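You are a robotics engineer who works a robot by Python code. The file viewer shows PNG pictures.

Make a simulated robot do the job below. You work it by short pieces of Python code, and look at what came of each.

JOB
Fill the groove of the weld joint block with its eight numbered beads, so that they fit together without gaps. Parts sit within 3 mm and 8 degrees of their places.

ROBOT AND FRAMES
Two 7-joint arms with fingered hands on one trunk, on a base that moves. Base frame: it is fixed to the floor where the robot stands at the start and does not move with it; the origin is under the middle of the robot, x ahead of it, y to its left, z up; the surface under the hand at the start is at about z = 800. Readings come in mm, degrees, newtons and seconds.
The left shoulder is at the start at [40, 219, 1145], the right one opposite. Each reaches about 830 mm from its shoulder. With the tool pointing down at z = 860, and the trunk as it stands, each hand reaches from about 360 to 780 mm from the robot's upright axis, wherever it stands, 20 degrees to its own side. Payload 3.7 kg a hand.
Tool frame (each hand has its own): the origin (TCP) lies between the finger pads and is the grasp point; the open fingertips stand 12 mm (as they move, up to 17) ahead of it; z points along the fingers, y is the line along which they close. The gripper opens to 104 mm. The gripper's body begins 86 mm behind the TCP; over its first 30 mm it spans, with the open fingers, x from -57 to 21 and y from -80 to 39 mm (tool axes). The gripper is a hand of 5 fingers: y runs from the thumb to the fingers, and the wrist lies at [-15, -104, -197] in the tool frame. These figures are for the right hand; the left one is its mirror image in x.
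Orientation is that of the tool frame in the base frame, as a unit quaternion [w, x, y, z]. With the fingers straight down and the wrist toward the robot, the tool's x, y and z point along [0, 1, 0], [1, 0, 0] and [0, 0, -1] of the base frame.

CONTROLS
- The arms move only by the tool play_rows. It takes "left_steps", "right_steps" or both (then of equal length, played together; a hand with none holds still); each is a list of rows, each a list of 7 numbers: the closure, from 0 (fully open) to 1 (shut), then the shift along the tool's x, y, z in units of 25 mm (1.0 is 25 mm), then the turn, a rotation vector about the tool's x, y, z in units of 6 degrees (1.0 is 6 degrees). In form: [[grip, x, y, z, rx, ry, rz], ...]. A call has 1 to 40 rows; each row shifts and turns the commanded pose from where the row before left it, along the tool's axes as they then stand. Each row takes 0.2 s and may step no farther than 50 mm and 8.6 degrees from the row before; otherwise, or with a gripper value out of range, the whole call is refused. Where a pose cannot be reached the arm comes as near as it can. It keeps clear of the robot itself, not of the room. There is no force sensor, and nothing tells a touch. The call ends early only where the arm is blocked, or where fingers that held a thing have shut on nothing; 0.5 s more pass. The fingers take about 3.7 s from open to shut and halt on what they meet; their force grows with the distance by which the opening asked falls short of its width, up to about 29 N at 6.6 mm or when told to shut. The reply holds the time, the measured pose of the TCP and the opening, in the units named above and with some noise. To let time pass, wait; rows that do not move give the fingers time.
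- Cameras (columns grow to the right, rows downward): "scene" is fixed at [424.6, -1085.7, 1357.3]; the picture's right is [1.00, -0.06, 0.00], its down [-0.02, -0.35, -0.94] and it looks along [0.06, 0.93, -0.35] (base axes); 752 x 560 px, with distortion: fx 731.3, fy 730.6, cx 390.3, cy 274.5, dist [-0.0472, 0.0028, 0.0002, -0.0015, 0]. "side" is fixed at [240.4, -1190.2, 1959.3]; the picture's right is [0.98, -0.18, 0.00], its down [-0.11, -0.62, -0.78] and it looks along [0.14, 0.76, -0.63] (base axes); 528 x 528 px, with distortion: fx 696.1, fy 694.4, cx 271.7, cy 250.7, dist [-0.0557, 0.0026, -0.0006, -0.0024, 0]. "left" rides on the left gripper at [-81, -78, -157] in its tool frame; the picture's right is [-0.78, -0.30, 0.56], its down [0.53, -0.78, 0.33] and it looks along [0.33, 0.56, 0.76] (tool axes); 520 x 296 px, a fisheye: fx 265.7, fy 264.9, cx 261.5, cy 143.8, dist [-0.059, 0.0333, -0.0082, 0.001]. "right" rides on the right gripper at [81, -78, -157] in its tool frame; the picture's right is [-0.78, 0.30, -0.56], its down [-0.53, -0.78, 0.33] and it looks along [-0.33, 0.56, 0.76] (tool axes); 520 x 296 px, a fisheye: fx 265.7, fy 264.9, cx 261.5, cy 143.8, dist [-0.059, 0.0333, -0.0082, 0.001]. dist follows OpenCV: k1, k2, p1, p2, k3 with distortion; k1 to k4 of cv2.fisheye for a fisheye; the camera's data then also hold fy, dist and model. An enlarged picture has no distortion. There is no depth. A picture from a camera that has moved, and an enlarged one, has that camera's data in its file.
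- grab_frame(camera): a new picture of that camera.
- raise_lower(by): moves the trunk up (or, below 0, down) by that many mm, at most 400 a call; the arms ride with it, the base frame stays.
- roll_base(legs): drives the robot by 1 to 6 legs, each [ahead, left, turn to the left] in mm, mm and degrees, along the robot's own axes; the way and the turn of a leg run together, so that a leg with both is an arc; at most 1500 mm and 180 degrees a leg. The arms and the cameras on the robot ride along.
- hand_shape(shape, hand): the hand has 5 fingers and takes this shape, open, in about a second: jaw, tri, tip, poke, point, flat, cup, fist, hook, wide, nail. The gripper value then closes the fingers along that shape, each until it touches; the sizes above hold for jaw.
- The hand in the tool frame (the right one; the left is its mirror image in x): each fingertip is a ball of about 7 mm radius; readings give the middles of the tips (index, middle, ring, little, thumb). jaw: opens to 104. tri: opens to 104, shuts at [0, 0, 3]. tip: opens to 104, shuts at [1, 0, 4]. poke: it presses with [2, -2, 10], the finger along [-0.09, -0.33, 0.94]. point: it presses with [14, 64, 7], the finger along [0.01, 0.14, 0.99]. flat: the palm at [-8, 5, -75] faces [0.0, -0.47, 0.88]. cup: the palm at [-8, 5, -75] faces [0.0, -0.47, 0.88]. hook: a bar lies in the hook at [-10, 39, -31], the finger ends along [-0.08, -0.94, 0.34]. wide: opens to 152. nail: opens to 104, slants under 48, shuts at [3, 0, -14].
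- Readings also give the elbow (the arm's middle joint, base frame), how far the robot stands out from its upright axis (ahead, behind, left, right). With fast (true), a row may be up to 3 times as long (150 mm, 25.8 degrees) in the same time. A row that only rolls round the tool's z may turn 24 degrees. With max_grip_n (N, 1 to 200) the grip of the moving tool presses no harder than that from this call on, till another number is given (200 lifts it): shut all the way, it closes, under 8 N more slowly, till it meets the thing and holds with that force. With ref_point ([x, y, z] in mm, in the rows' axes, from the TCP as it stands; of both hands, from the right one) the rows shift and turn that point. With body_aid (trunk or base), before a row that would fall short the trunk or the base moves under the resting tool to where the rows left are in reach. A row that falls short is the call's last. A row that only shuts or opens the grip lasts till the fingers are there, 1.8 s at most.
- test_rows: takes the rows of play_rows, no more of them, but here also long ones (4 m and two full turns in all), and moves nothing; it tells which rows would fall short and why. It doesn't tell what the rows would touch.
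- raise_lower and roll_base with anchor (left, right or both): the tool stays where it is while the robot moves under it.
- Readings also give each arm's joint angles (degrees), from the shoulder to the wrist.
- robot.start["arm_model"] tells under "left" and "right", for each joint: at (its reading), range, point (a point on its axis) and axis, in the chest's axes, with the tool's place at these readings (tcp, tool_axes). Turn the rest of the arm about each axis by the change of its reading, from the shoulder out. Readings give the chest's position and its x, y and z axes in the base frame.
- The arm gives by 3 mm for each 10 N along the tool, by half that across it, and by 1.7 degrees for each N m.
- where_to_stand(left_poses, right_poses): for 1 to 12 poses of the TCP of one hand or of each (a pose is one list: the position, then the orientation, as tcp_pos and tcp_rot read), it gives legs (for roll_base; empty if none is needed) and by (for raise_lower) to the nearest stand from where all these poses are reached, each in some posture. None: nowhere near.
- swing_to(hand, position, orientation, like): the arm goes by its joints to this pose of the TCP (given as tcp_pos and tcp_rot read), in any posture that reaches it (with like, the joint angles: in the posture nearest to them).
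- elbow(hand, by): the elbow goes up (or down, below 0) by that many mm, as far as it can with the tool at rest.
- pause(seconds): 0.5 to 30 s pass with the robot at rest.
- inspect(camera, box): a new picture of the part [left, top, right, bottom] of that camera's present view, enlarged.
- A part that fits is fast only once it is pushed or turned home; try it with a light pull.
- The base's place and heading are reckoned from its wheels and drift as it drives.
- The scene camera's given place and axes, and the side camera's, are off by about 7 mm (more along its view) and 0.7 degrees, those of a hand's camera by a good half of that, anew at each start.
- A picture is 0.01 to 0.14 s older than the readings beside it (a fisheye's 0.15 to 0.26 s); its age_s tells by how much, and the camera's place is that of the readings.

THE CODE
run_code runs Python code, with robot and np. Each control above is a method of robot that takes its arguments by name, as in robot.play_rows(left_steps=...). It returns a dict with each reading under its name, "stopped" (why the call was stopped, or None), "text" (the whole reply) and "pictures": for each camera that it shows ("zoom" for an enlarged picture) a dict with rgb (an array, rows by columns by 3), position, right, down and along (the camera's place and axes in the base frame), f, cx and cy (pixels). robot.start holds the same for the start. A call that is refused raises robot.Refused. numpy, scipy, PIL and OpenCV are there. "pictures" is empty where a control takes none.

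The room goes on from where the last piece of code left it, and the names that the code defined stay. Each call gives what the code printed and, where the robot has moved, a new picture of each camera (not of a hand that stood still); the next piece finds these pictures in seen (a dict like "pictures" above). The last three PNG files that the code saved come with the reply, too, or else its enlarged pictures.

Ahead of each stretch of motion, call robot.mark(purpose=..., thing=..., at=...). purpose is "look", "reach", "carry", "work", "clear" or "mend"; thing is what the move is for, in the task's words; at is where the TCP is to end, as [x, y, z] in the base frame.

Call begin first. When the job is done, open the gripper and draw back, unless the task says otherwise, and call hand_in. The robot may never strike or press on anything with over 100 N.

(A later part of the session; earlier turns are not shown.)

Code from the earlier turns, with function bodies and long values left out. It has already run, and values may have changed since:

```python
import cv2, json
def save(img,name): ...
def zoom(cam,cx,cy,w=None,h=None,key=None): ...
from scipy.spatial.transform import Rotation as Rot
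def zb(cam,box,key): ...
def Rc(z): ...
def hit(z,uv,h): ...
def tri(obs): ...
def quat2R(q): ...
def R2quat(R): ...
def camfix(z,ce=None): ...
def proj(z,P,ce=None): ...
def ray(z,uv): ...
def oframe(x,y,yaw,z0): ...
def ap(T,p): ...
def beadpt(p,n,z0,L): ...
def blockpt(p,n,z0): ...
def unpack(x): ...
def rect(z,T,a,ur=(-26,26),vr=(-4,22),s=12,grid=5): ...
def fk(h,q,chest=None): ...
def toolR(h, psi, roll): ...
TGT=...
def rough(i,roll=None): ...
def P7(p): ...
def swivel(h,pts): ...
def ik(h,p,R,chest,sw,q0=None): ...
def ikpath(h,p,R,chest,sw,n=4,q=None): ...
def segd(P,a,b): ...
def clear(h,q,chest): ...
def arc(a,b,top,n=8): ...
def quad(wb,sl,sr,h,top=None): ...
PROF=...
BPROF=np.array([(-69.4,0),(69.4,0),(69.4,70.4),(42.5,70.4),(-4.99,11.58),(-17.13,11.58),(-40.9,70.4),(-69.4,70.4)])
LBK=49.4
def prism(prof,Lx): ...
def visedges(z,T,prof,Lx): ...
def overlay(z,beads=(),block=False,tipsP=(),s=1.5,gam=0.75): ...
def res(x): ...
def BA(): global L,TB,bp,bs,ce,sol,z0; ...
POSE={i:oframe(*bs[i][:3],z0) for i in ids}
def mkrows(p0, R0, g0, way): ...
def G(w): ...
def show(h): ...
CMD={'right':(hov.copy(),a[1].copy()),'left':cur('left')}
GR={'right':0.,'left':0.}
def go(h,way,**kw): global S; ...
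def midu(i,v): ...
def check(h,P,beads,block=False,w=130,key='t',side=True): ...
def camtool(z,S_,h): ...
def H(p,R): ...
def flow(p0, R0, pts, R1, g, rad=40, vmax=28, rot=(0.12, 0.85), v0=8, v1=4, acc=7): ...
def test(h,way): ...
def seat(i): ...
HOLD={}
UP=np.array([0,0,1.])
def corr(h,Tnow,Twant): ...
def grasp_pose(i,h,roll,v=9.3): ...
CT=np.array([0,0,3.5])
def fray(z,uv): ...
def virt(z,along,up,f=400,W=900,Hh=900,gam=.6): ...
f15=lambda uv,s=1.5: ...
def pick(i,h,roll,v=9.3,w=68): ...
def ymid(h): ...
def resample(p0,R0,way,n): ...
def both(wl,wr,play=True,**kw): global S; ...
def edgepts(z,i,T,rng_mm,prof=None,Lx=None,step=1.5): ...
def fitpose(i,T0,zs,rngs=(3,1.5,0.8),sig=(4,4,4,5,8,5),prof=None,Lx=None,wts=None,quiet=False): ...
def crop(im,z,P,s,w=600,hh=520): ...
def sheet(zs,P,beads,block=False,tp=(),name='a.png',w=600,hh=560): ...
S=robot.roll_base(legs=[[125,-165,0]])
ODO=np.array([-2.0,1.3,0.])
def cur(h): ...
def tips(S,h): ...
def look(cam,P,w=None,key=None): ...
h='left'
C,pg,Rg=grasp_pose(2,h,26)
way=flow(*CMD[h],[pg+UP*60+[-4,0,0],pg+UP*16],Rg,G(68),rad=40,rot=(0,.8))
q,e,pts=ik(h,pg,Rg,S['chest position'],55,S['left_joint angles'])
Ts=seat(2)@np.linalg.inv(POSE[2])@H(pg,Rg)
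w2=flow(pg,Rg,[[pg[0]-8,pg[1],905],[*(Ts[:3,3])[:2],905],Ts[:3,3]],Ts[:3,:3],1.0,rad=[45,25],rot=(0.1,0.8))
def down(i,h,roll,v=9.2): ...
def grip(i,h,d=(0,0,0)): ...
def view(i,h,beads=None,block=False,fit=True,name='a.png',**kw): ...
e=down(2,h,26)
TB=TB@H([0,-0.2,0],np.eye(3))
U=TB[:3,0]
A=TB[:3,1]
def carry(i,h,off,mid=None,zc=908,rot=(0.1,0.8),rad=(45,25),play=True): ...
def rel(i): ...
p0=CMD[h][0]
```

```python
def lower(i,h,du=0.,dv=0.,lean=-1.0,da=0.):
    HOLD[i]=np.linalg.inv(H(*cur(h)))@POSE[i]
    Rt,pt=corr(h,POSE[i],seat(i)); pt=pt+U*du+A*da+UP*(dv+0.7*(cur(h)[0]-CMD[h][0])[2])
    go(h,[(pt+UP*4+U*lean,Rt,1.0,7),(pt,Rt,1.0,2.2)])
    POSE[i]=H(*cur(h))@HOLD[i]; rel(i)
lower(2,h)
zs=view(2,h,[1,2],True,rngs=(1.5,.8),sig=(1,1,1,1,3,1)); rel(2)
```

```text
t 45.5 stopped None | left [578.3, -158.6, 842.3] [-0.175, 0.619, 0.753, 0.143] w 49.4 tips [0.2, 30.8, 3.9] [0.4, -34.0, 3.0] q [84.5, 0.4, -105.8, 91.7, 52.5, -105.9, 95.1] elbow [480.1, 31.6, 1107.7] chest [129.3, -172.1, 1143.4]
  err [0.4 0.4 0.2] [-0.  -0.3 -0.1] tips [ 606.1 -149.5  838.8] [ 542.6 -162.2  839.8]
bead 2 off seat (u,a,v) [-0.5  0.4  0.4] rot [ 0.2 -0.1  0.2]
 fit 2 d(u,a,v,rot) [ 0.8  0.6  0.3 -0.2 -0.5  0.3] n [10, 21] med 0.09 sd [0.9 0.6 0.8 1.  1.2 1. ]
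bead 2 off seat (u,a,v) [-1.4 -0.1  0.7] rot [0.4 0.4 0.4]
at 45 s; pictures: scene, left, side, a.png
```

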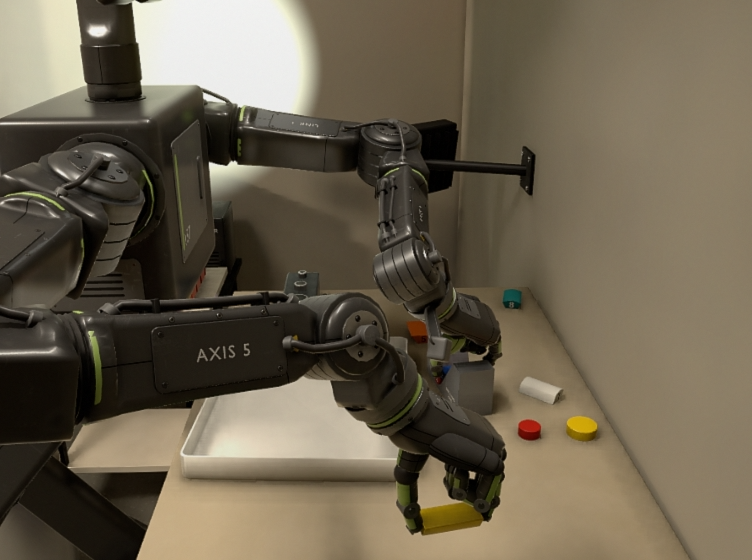

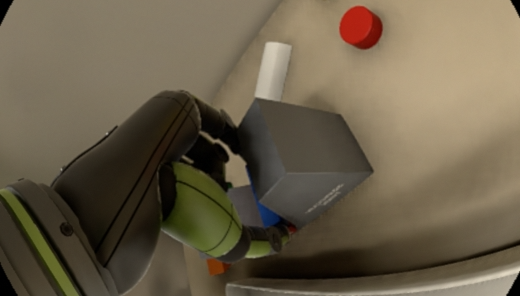

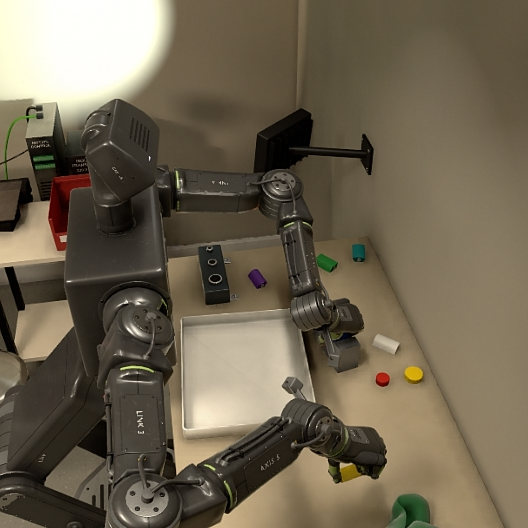

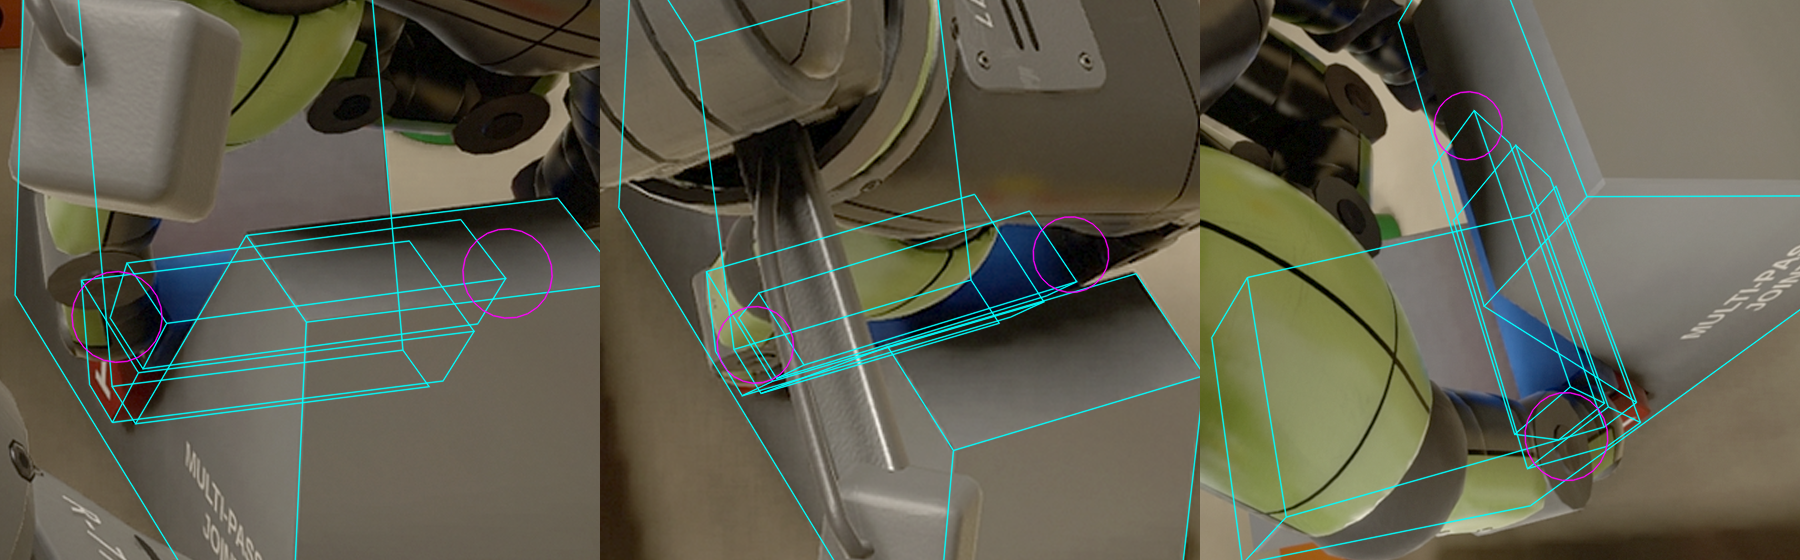

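```python
def release(i,h,du=0,dv=0,da=0):
    p,R=CMD[h]; p=p+U*du+UP*dv+A*da
    if du or dv or da: go(h,[(p,R,1.0,5)])
    robot.mark(purpose='clear',thing=f'bead {i}',at=[float(v) for v in p+UP*60])
    go(h,[(p,R,G(68),3)]); POSE[i]=seat(i)
def reach(i,h,roll,zc=905,mid=None,rot=(0.12,0.85),rad=(25,30),play=True,lift=None):
    C,pg,Rg=grasp_pose(i,h,roll); p0,R0=CMD[h]
    way=flow(p0,R0,[[*(p0 if lift is None else p0+lift)[:2],zc]]+(mid or [])+[[pg[0],pg[1],895],pg+UP*16],Rg,G(68),rad=list(rad),rot=rot)
    ok=test(h,way+[(pg,Rg,G(68),20)])
    for sw in (45,100):
        q=S[h+'_joint angles']; cl=[]
        for w in way[::2]+[(pg,Rg)]:
            q,e,pts=ik(h,w[0],w[1],S['chest position'],sw,q); cl.append(clear(h,q,S['chest position']))
        m=min(cl,key=lambda c:c[1]); print('swivel',sw,m); ok=ok and m[1]>12
    if ok and play:
        robot.mark(purpose='reach',thing=f'bead {i}',at=[float(v) for v in pg-ODO])
        go(h,way+[way[-1]]); view(i,h,fit=False,name='b.png')
    return ok
def stack(beads,fit,name='c.png'):
    P=TB[:3,3]+UP*45; zs=[look('scene',P),look('side',P)]
    fitpose(0,TB,zs,rngs=(1.5,.8),prof=BPROF,Lx=LBK,sig=(3,3,.1,.1,.1,2))
    for i in fit: POSE[i]=fitpose(i,POSE[i],zs,rngs=(2,1.2,.8),sig=(2,2,1,2,3,2)); rel(i)
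    save(np.vstack([np.hstack([crop(overlay(z,b,False,(),s=s,gam=.65),z,P,s,700,520) for z,s in zip(zs,(1.6,2.2))]) for b in ([],beads)]),name); return zs
release(2,h,du=0.9,dv=-0.3)
if reach(4,h,10,lift=U*3): zs=stack([2],[2])
```

```text
t 45.8 stopped None | left [578.3, -159.1, 842.1] [-0.176, 0.618, 0.752, 0.143] w 49.4 tips [-0.2, 32.5, 4.0] [1.1, -33.9, 3.1] q [84.4, 0.2, -105.8, 91.4, 52.6, -105.9, 95.0] elbow [483.1, 31.3, 1108.4] chest [129.2, -172.0, 1143.4]
  err [0.2 0.8 0.3] [ 0.1 -0.2 -0.1] tips [ 607.9 -149.9  838.3] [ 542.6 -162.1  839.9]
t 47.1 stopped None | left [577.9, -159.7, 841.1] [-0.176, 0.618, 0.752, 0.143] w 70.8 tips [0.2, 41.4, 4.3] [-0.1, -43.4, 4.0] q [84.4, 0.2, -105.9, 91.5, 52.5, -105.9, 95.1] elbow [482.3, 32.8, 1106.4] chest [129.5, -172.1, 1143.3]
  err [-0.2  0.2 -0.7] [ 0.1 -0.2 -0.1] tips [ 616.1 -148.3  837.2] [ 533.  -165.2  837.6]
19 rows: every row is in reach
swivel 45 ('elb/tab', 42)
swivel 100 ('fore/lamp', 41)
t 51.6 stopped None | left [626.1, 136.4, 829.9] [-0.028, 0.944, 0.319, 0.082] w 70.8 tips [0.2, 41.4, 4.3] [-0.1, -43.4, 4.0] q [90.0, 67.5, -111.6, 99.0, 95.7, -31.0, -30.3] elbow [302.0, 336.7, 1134.7] chest [129.1, -171.4, 1142.0]
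  err [-0.1  0.1 -1.3] [-0.   0.1  0. ] tips [650.  105.4 825.7] [598.2 172.6 826. ]
 fit 0 d(u,a,v,rot) [ 0.1 -0.   0.1  0.2 -0.   0. ] n [523, 605] med 0.13 sd [0.2 0.1 0.1 0.1 0.  0. ]
 fit 2 d(u,a,v,rot) [ 0.9 -0.4  1.1  0.3 -5.5  0.9] n [17, 99] med 0.11 sd [0.4 0.3 0.4 0.6 1.6 0.5]
bead 2 off seat (u,a,v) [-1.6  0.3  1.1] rot [-0.3  5.5  0.9]
at 52 s; pictures: scene, left, side, b.png, c.png
```

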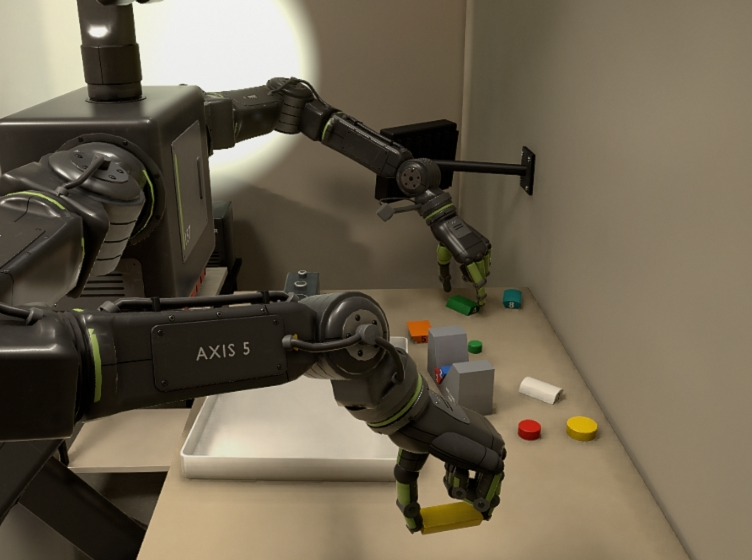

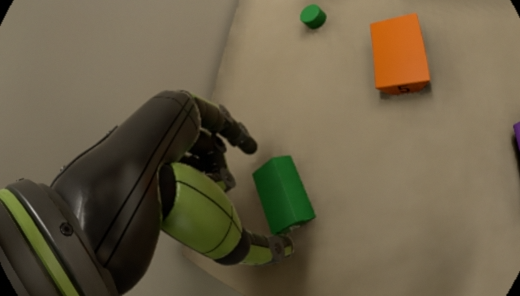

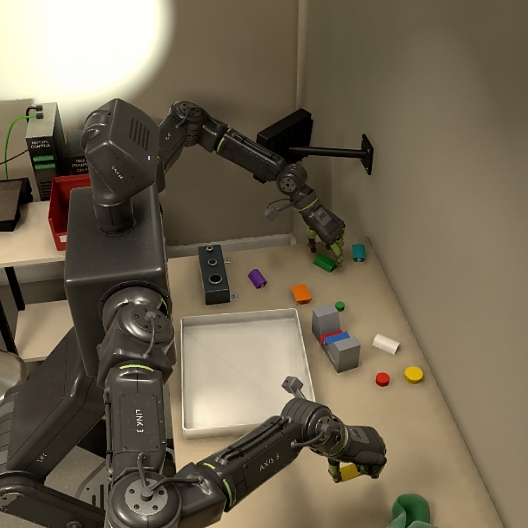

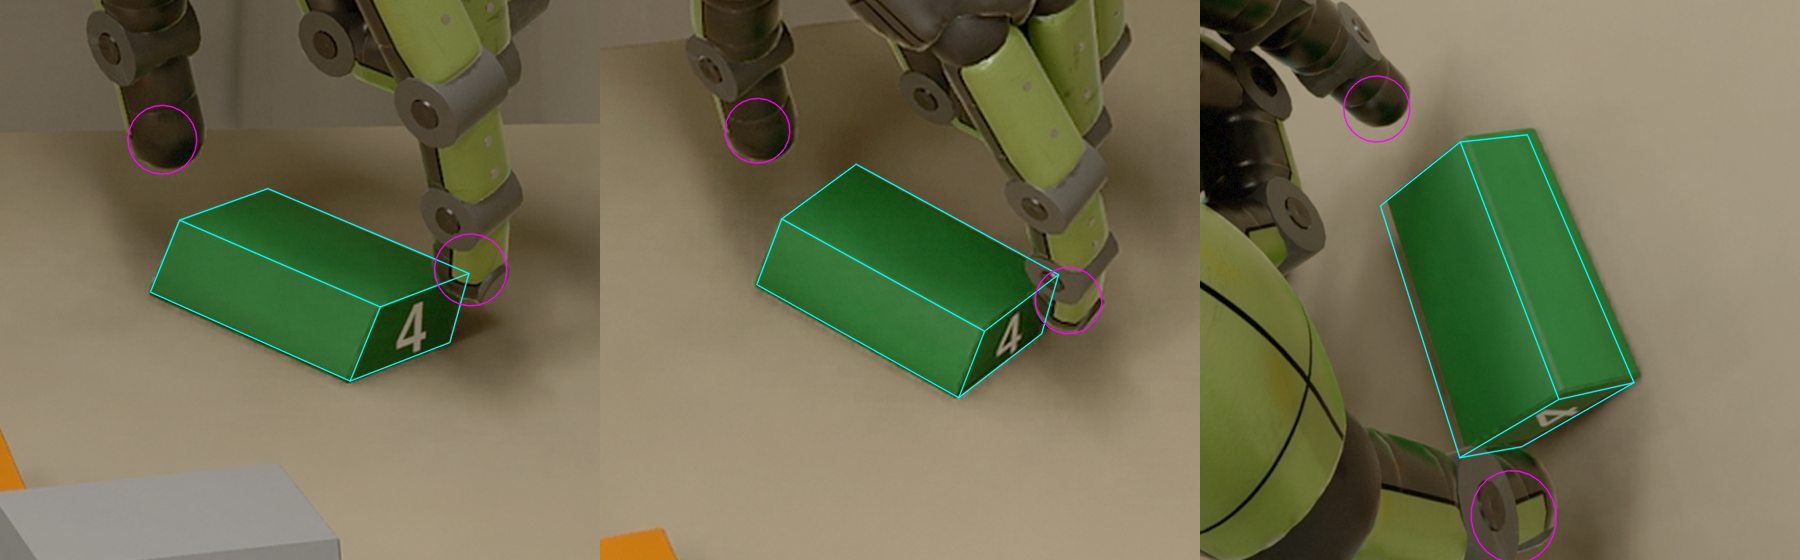

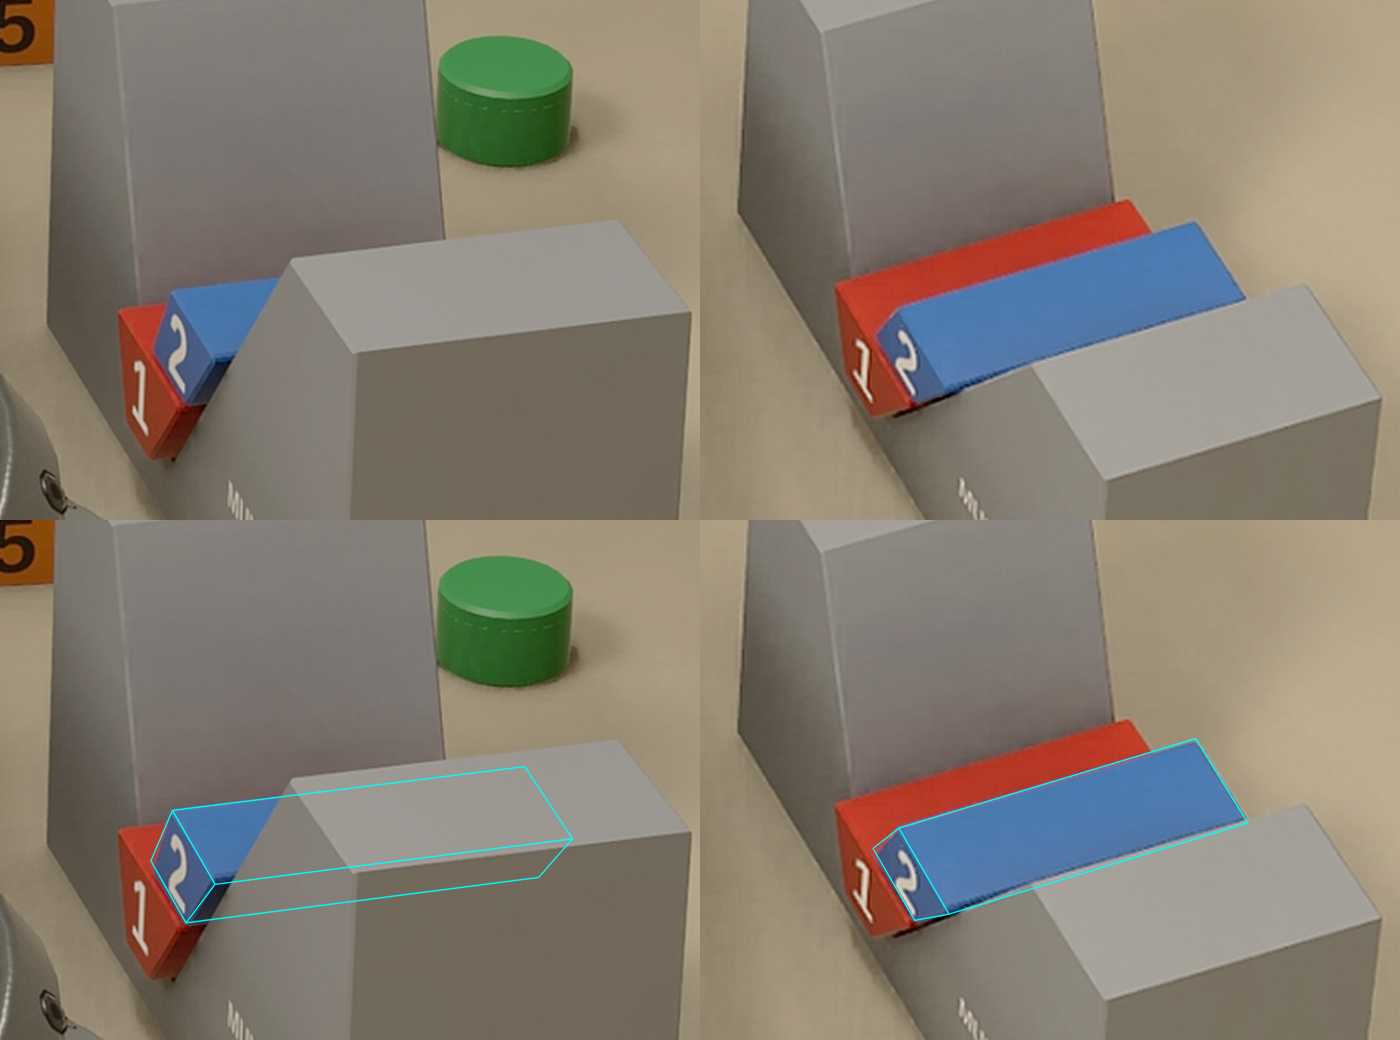

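```python
def face(zs,name='c.png',a=-28,beads=range(1,9)):
    ims=[]
    for z in zs:
        im=rect(z,TB,a,ur=(-48,50),vr=(5,78),s=9,grid=0)
        for i in beads:
            u,v,m=TGT[i]; P=PROF[i]*[-1 if m else 1,1]+[u,v]
            for p in P[[0,1,2,-1]]: cv2.circle(im,(int(round((p[0]+48)*9)),int(round((78-p[1])*9))),2,(0,255,255),-1)
        ims.append(im)
    save(np.hstack(ims),name)
face(zs,beads=[1,2])
POSE[2]=fitpose(2,seat(2),zs,rngs=(1.5,.8),sig=(2,2,.2,.2,.2,2)); rel(2)
h='left'; e=down(4,h,10)
if np.linalg.norm(e)<3.5:
    grip(4,h,-e if (e[2]>0.9 or np.linalg.norm(e[:2])>1.8) else (0,0,0)); view(4,h,fit=False,name='b.png')
    h='right'; p0=CMD[h][0]
    Ts=seat(3)@np.linalg.inv(HOLD[3]); pt,Rt=Ts[:3,3],Ts[:3,:3]; pe=pt+U*2+UP*22
    way=flow(*CMD[h],[[545,-330,908],[pe[0],pe[1],908],pe],Rt,1.0,rad=[60,25],rot=(0,.7))
    if test(h,way+[(pt,Rt,1.0,20)]):
        robot.mark(purpose='carry',thing='bead 3',at=[float(v) for v in pt-ODO])
        go(h,way+[way[-1]]); POSE[3]=H(*cur(h))@HOLD[3]; zs=view(3,h,[2,3],False); rel(3)
```

```text
fit 2 d(u,a,v,rot) [ 0.8 -0.3  1.2  0.  -4.7  0.7] n [18, 101] med 0.12 sd [0.4 0.3 0.4 0.2 1.5 0.4]
bead 2 off seat (u,a,v) [-1.4  0.3  1.2] rot [-0.   4.7  0.7]
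t 52.7 stopped None | left [625.9, 136.5, 814.7] [-0.028, 0.944, 0.319, 0.082] w 70.8 tips [0.2, 41.4, 4.3] [-0.1, -43.4, 4.0] q [89.4, 66.1, -114.0, 97.7, 96.0, -28.1, -30.8] elbow [309.8, 334.5, 1135.2] chest [128.4, -169.1, 1143.4]
  err [-0.3  0.2 -0.7] [-0.   0.1  0. ] tips [649.8 105.5 810.5] [598.  172.7 810.8]
contact err (u,a,v) [-0.1  0.3 -0.4]
t 54.4 stopped None | left [626.0, 136.7, 814.6] [-0.028, 0.944, 0.319, 0.082] w 49.4 tips [0.0, 29.5, 4.6] [-0.5, -36.1, 3.2] q [89.3, 66.1, -114.0, 97.7, 96.0, -28.1, -30.8] elbow [309.8, 334.5, 1135.2] chest [128.5, -169.0, 1143.3]
  err [-0.2  0.4 -0.8] [-0.   0.1  0. ] tips [642.5 115.  810.1] [602.1 166.7 811.4]
bead in tool [-5.2  0.4 11.4] contact in bead [3.7 0.4 8.7]
19 rows: every row is in reach
t 59.2 stopped None | right [573.8, -138.9, 863.7] [0.017, 0.636, 0.771, -0.004] w 49.3 tips [-0.2, 30.4, 3.6] [1.1, -35.2, 2.9] q [67.5, 17.0, -82.7, 110.8, 32.3, -91.6, 76.4] elbow [455.4, -462.9, 1027.8] chest [130.3, -167.6, 1144.4]
  err [-0.5  0.5  0.1] [-0.  -0.  -0.1] tips [ 601.8 -132.1  860.6] [ 537.1 -143.3  860.2]
 fit 3 d(u,a,v,rot) [-0.4  0.  -0.2  1.1  1.5 -0.2] n [120, 76] med 0.08 sd [0.2 0.2 0.2 0.5 0.3 0.7]
bead 3 off seat (u,a,v) [ 0.8 -0.2 22. ] rot [ 1.1  1.5 -0.3]
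at 59 s; pictures: scene, right, left, side, c.png, b.png, a.png
```

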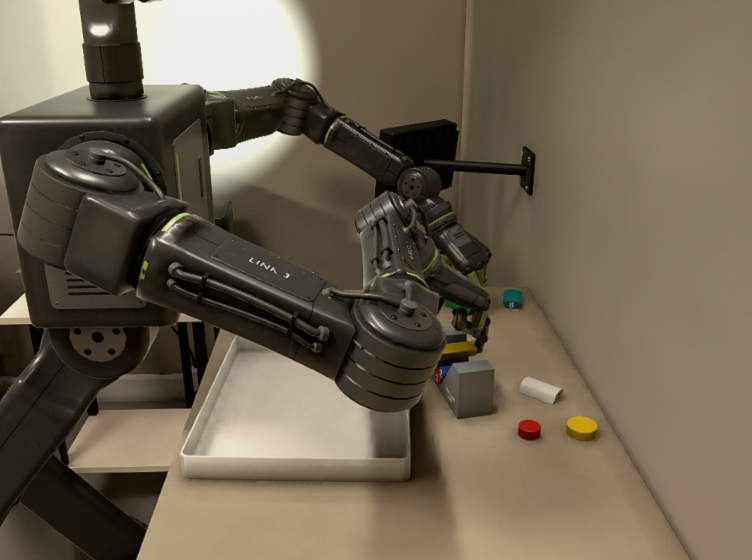

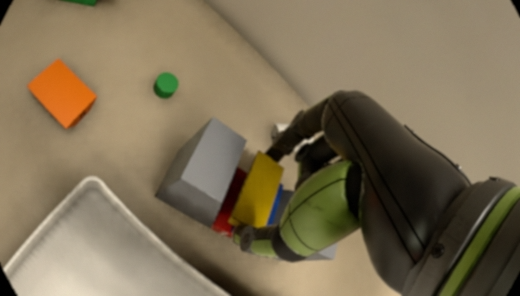

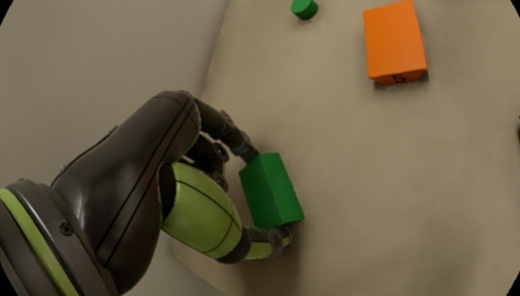

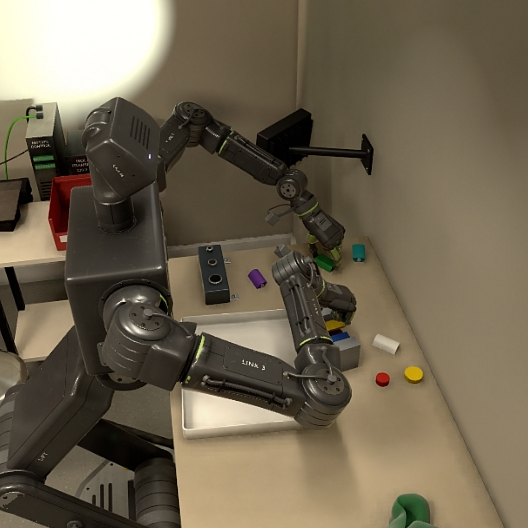

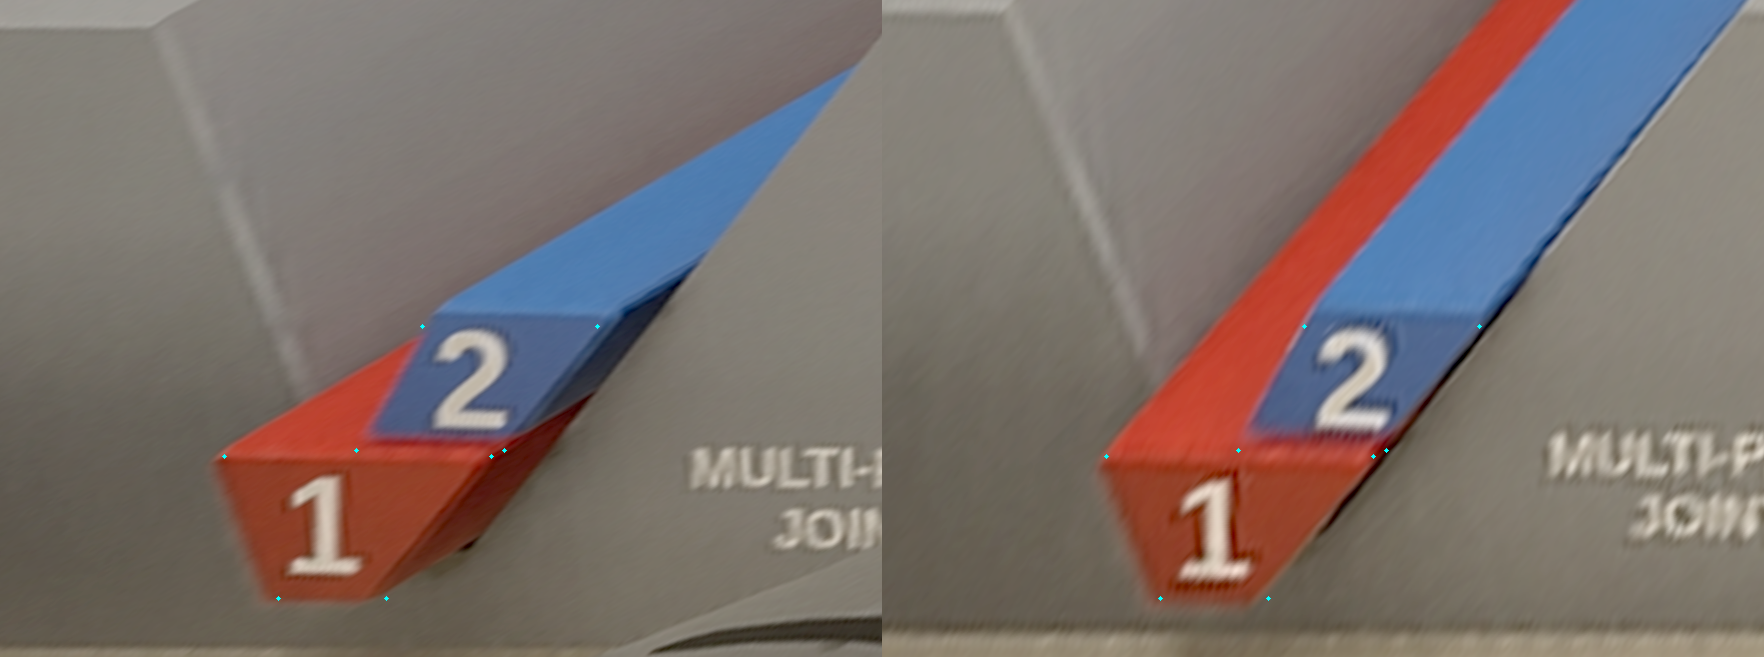

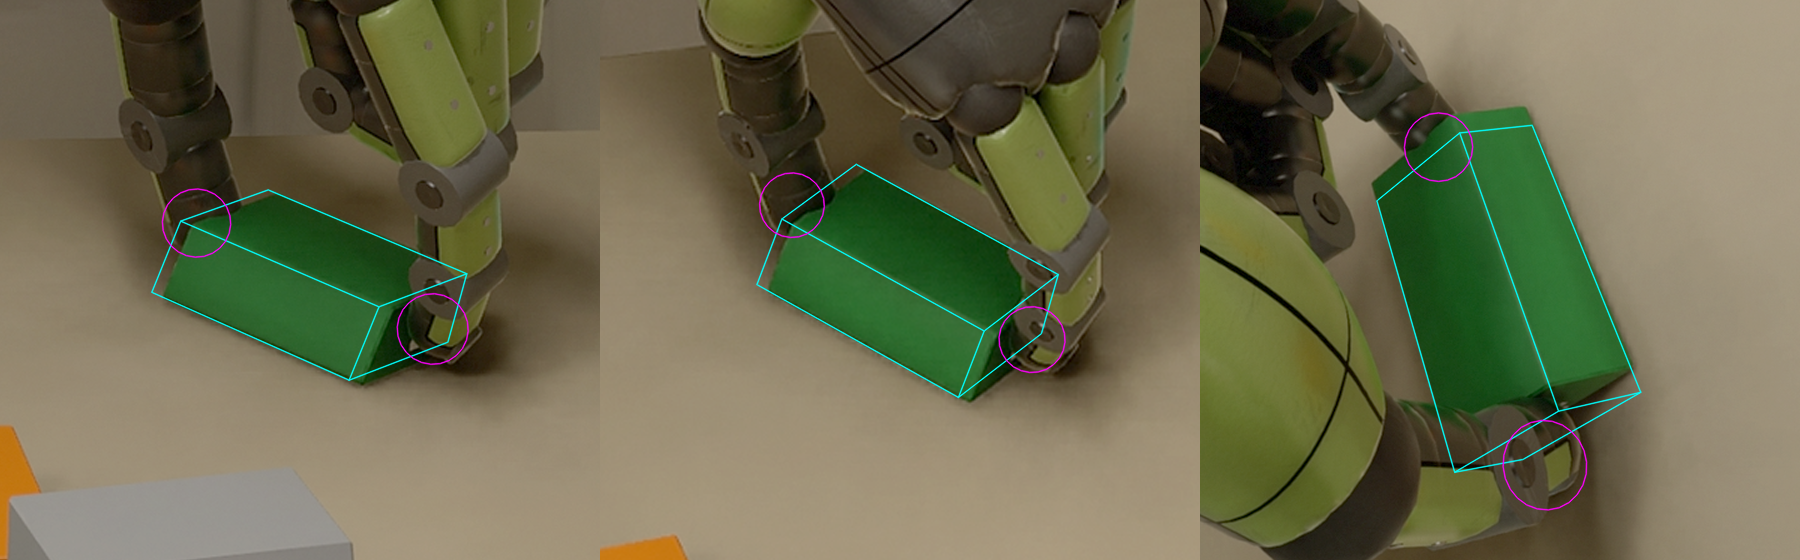

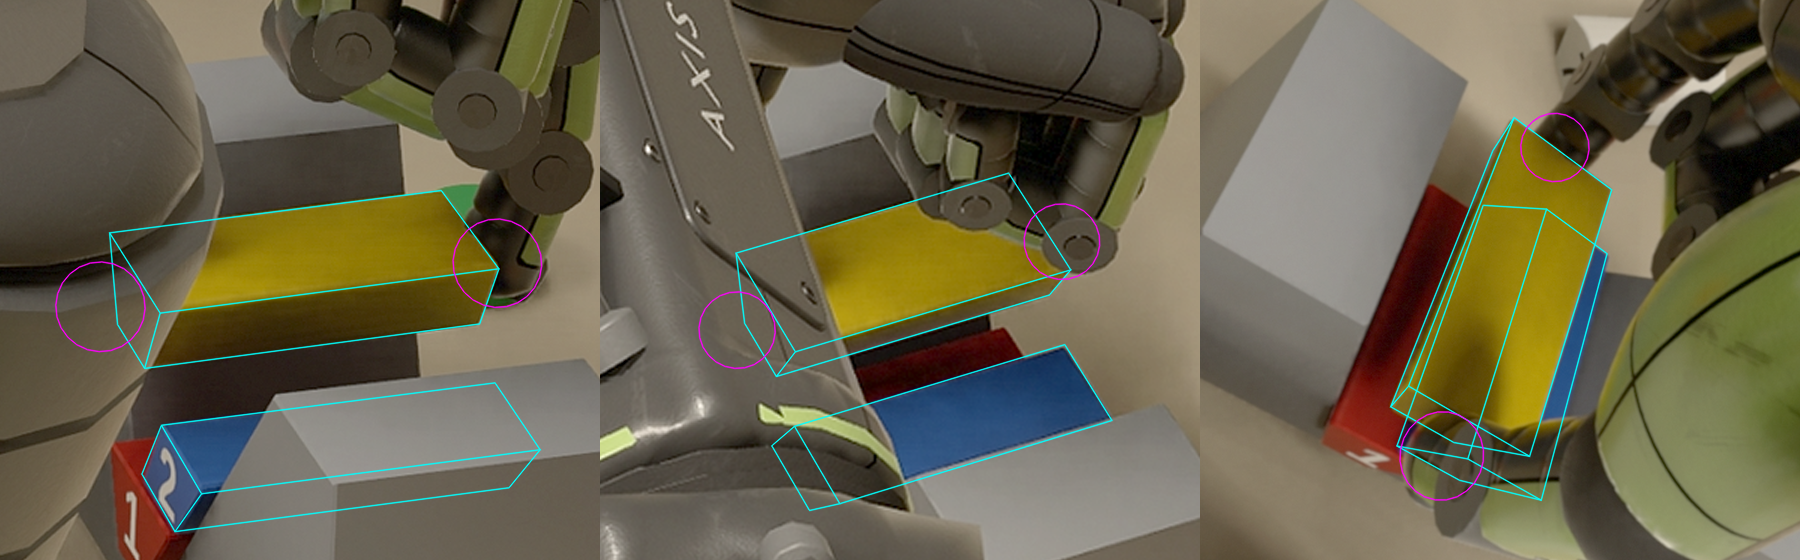

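```python
def blend(i,h,k=0.5):
    T0=H(*cur(h))@HOLD[i]; c=np.array([0,0,7.]); pc=ap(POSE[i],c)
    R=T0[:3,:3]@Rot.from_rotvec(k*Rot.from_matrix(T0[:3,:3].T@POSE[i][:3,:3]).as_rotvec()).as_matrix(); POSE[i]=H(pc-R@c,R)
blend(3,h); lower(3,h,du=0.,dv=-0.5,lean=0.3)
zs=view(3,h,[3],False,rngs=(1.5,.8),sig=(1,1,1,1,2,1)); rel(3)
```

```text
t 60.4 stopped None | right [572.5, -139.1, 843.4] [0.017, 0.633, 0.774, -0.012] w 49.6 tips [-0.2, 30.4, 3.6] [-1.6, -34.2, 3.5] q [65.6, 16.6, -84.2, 108.8, 30.5, -89.7, 75.9] elbow [450.3, -459.0, 1018.7] chest [130.0, -167.3, 1144.4]
  err [-2.  -0.9  2.2] [0.1 0.2 0.2] tips [ 600.4 -132.1  839.9] [ 537.3 -146.3  839.9]
bead 3 off seat (u,a,v) [ 1.  -1.8  1.7] rot [-0.2  0.2  0.3]
 fit 3 d(u,a,v,rot) [ 0.   0.6  0.3  0.3 -3.3 -0.1] n [46, 13] med 0.08 sd [0.4 0.3 0.4 0.5 1.4 0.6]
bead 3 off seat (u,a,v) [ 1.4 -1.1  2. ] rot [ 0.2 -3.2  0.2]
at 60 s; pictures: scene, right, side, a.png
```

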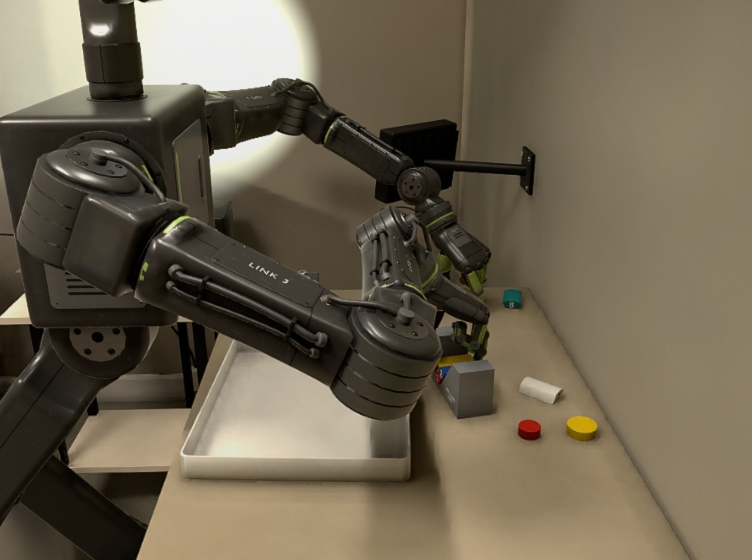

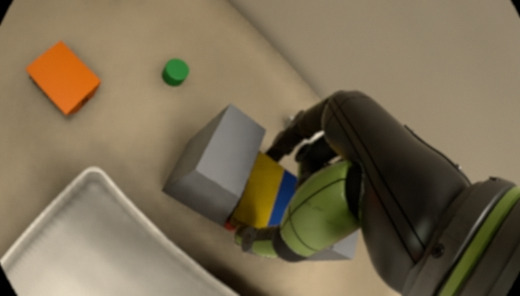

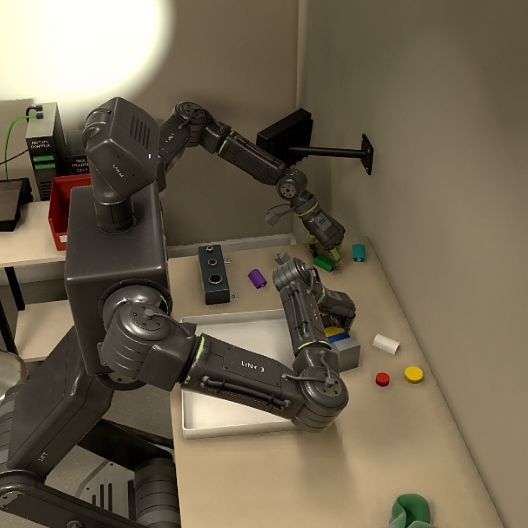

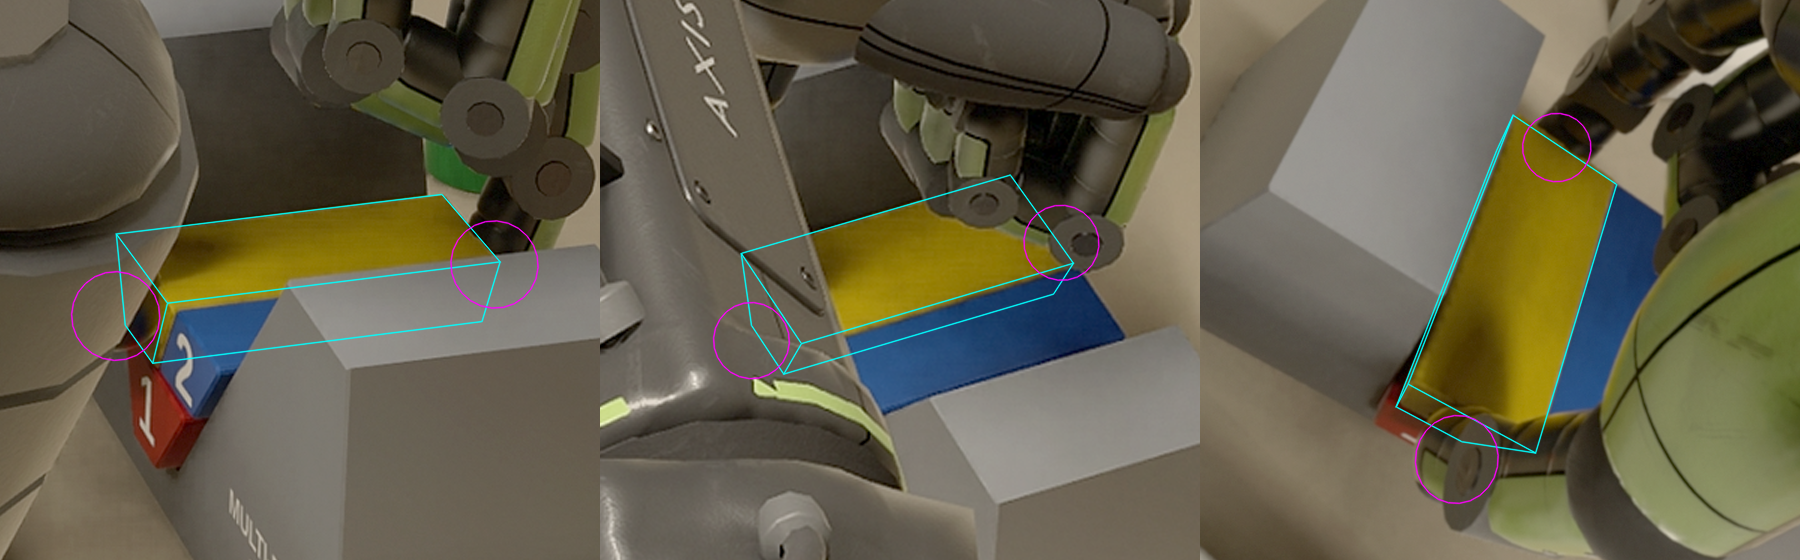

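```python
def nudge(i,h,du=0,dv=0,da=0):
    p,R=CMD[h]; go(h,[(p+U*du+UP*dv+A*da,R,1.0,5)]); POSE[i]=H(*cur(h))@HOLD[i]; rel(i)
nudge(3,h,du=-0.9,dv=-1.5,da=1.0)
zs=view(3,h,[3],False,fit=False)
```

```text
t 60.9 stopped None | right [574.7, -138.1, 842.2] [0.017, 0.633, 0.774, -0.012] w 49.8 tips [-0.2, 30.4, 3.6] [0.2, -34.1, 2.9] q [65.6, 16.5, -84.2, 108.3, 30.5, -89.4, 75.7] elbow [450.3, -459.0, 1018.7] chest [130.3, -167.2, 1143.5]
  err [-0.6 -0.9  2.5] [0.1 0.2 0.2] tips [ 602.6 -131.1  838.7] [ 539.3 -143.5  839.2]
bead 3 off seat (u,a,v) [0.4 0.6 0.5] rot [-0.2  0.2  0.3]
at 61 s; pictures: scene, side, a.png
```

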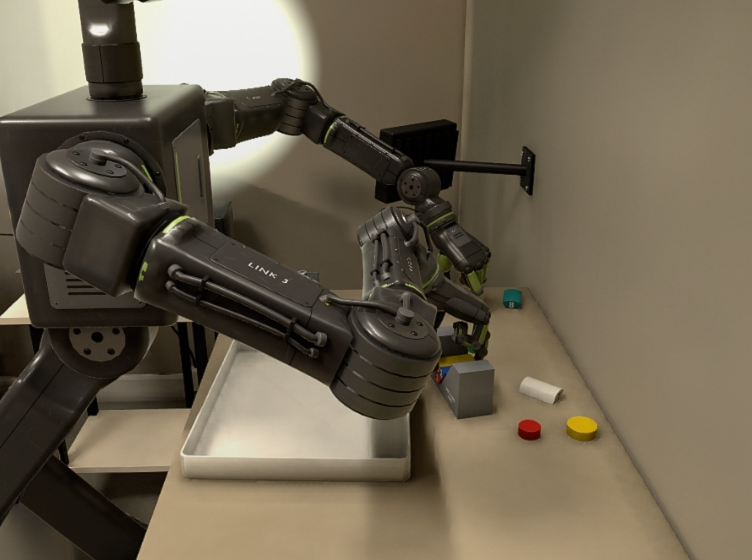

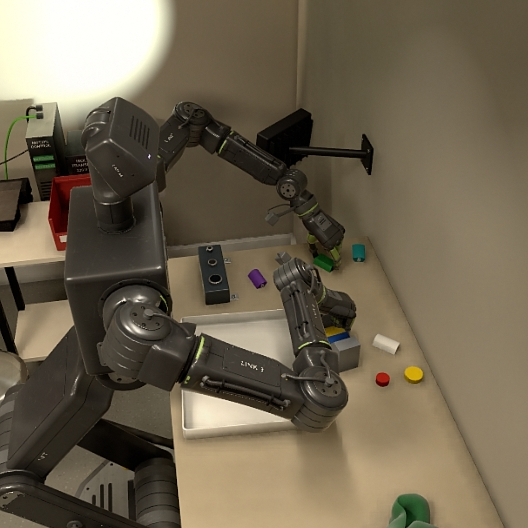

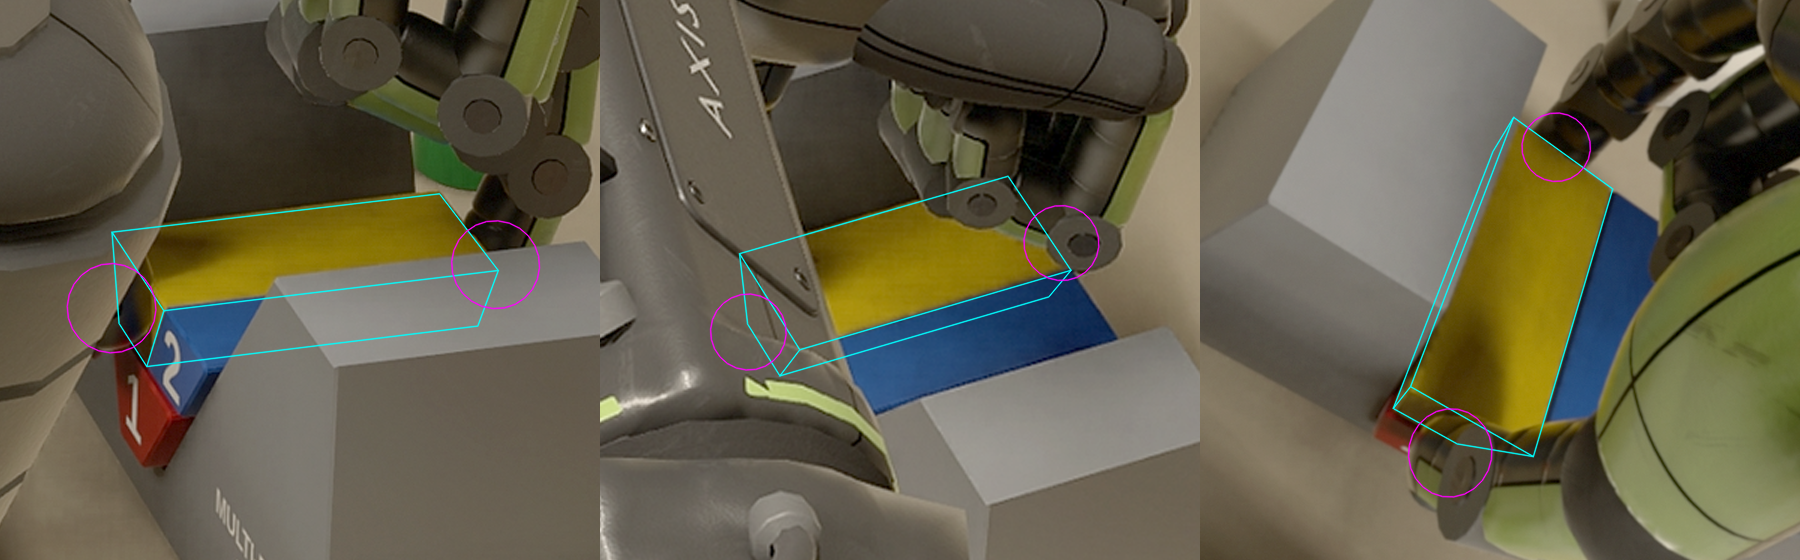

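```python
release(3,'right')
HOLD[4][1,3]=-0.8
p0,R0=CMD['right']; wr=flow(p0,R0,[[p0[0],p0[1],905],[500,-515,890]],toolR('right',11,2),G(68),rad=22)
Ts=seat(4)@np.linalg.inv(HOLD[4]); pt,Rt=Ts[:3,3],Ts[:3,:3]; p0,R0=CMD['left']; pe=pt+U*3+UP*22
wl=[(p0,R0,1.0,45)]*4+flow(p0,R0,[[p0[0],p0[1]-8,908],[pe[0],pe[1],908],pe],Rt,1.0,rad=[45,20],rot=(.12,.8))
q=S['left_joint angles']
for w in wl[4:14:2]:
    q,e,pts=ik('left',w[0],w[1],S['chest position'],108,q); print(clear('left',q,S['chest position']),end=' ')
robot.mark(purpose='carry',thing='bead 4',at=[float(v) for v in pt-ODO])
if both(wl+[wl[-1]],wr):
    h='left'; POSE[4]=H(*cur(h))@HOLD[4]; zs=view(4,h,[4],False); rel(4)
    zs=stack([3],[3],name='b.png'); face(zs,beads=[1,2,3])
```

```text
t 62.2 stopped None | right [574.7, -138.4, 840.7] [0.018, 0.634, 0.773, -0.013] w 68.0 tips [-0.2, 41.3, 3.9] [0.5, -41.5, 3.6] q [65.5, 16.6, -84.3, 108.4, 30.3, -89.3, 75.7] elbow [450.2, -458.7, 1016.7] chest [130.0, -167.8, 1143.6]
  err [-0.6 -1.2  1. ] [-0.   0.1  0. ] tips [ 613.3 -129.4  836.9] [ 531.9 -144.9  837. ]
('fore/lamp', 39) ('fore/lamp', 44) ('palm/wall', 85) ('palm/wall', 96) ('elb/lamp', 80) 22 rows every row is in reach
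t 67.8 stopped None | left [572.5, -137.6, 878.2] [-0.067, 0.636, 0.767, 0.054] w 48.8 tips [0.9, 30.0, 4.8] [-1.5, -36.0, 3.2] q [91.0, 14.5, -104.4, 109.4, 53.3, -95.8, 105.1] elbow [478.1, 108.8, 1147.5] chest [129.3, -172.0, 1145.5]
  err [-0.3 -0.2 -0.3]
t 67.8 stopped None | right [501.6, -516.0, 891.5] [0.013, 0.636, 0.771, -0.014] w 68.0 tips [-0.2, 41.3, 3.9] [0.5, -41.5, 3.6] q [58.4, 94.8, -72.6, 132.4, 57.5, -47.9, 39.0] elbow [165.5, -705.9, 1155.6] chest [129.3, -172.0, 1145.5]
  err [-0.4  0.3  1.5]
 fit 4 d(u,a,v,rot) [-1.4  1.9  1.2 -0.3  1.4  1.7] n [118, 135] med 0.1 sd [0.2 0.1 0.2 0.3 0.3 0.4]
bead 4 off seat (u,a,v) [ 4.7 -2.3 22.9] rot [ 0.2 -1.5  1.3]
 fit 0 d(u,a,v,rot) [ 0.  -0.1  0.1  0.1 -0.   0. ] n [464, 559] med 0.15 sd [0.2 0.1 0.1 0.1 0.  0. ]
 fit 3 d(u,a,v,rot) [-1.   1.2  0.8 -0.8 -2.  -0. ] n [90, 68] med 0.23 sd [0.9 0.4 0.6 0.4 0.9 0.6]
bead 3 off seat (u,a,v) [-0.8  1.1  0.8] rot [-0.8 -2.  -0. ]
at 68 s; pictures: scene, right, left, side, a.png, b.png, c.png
```

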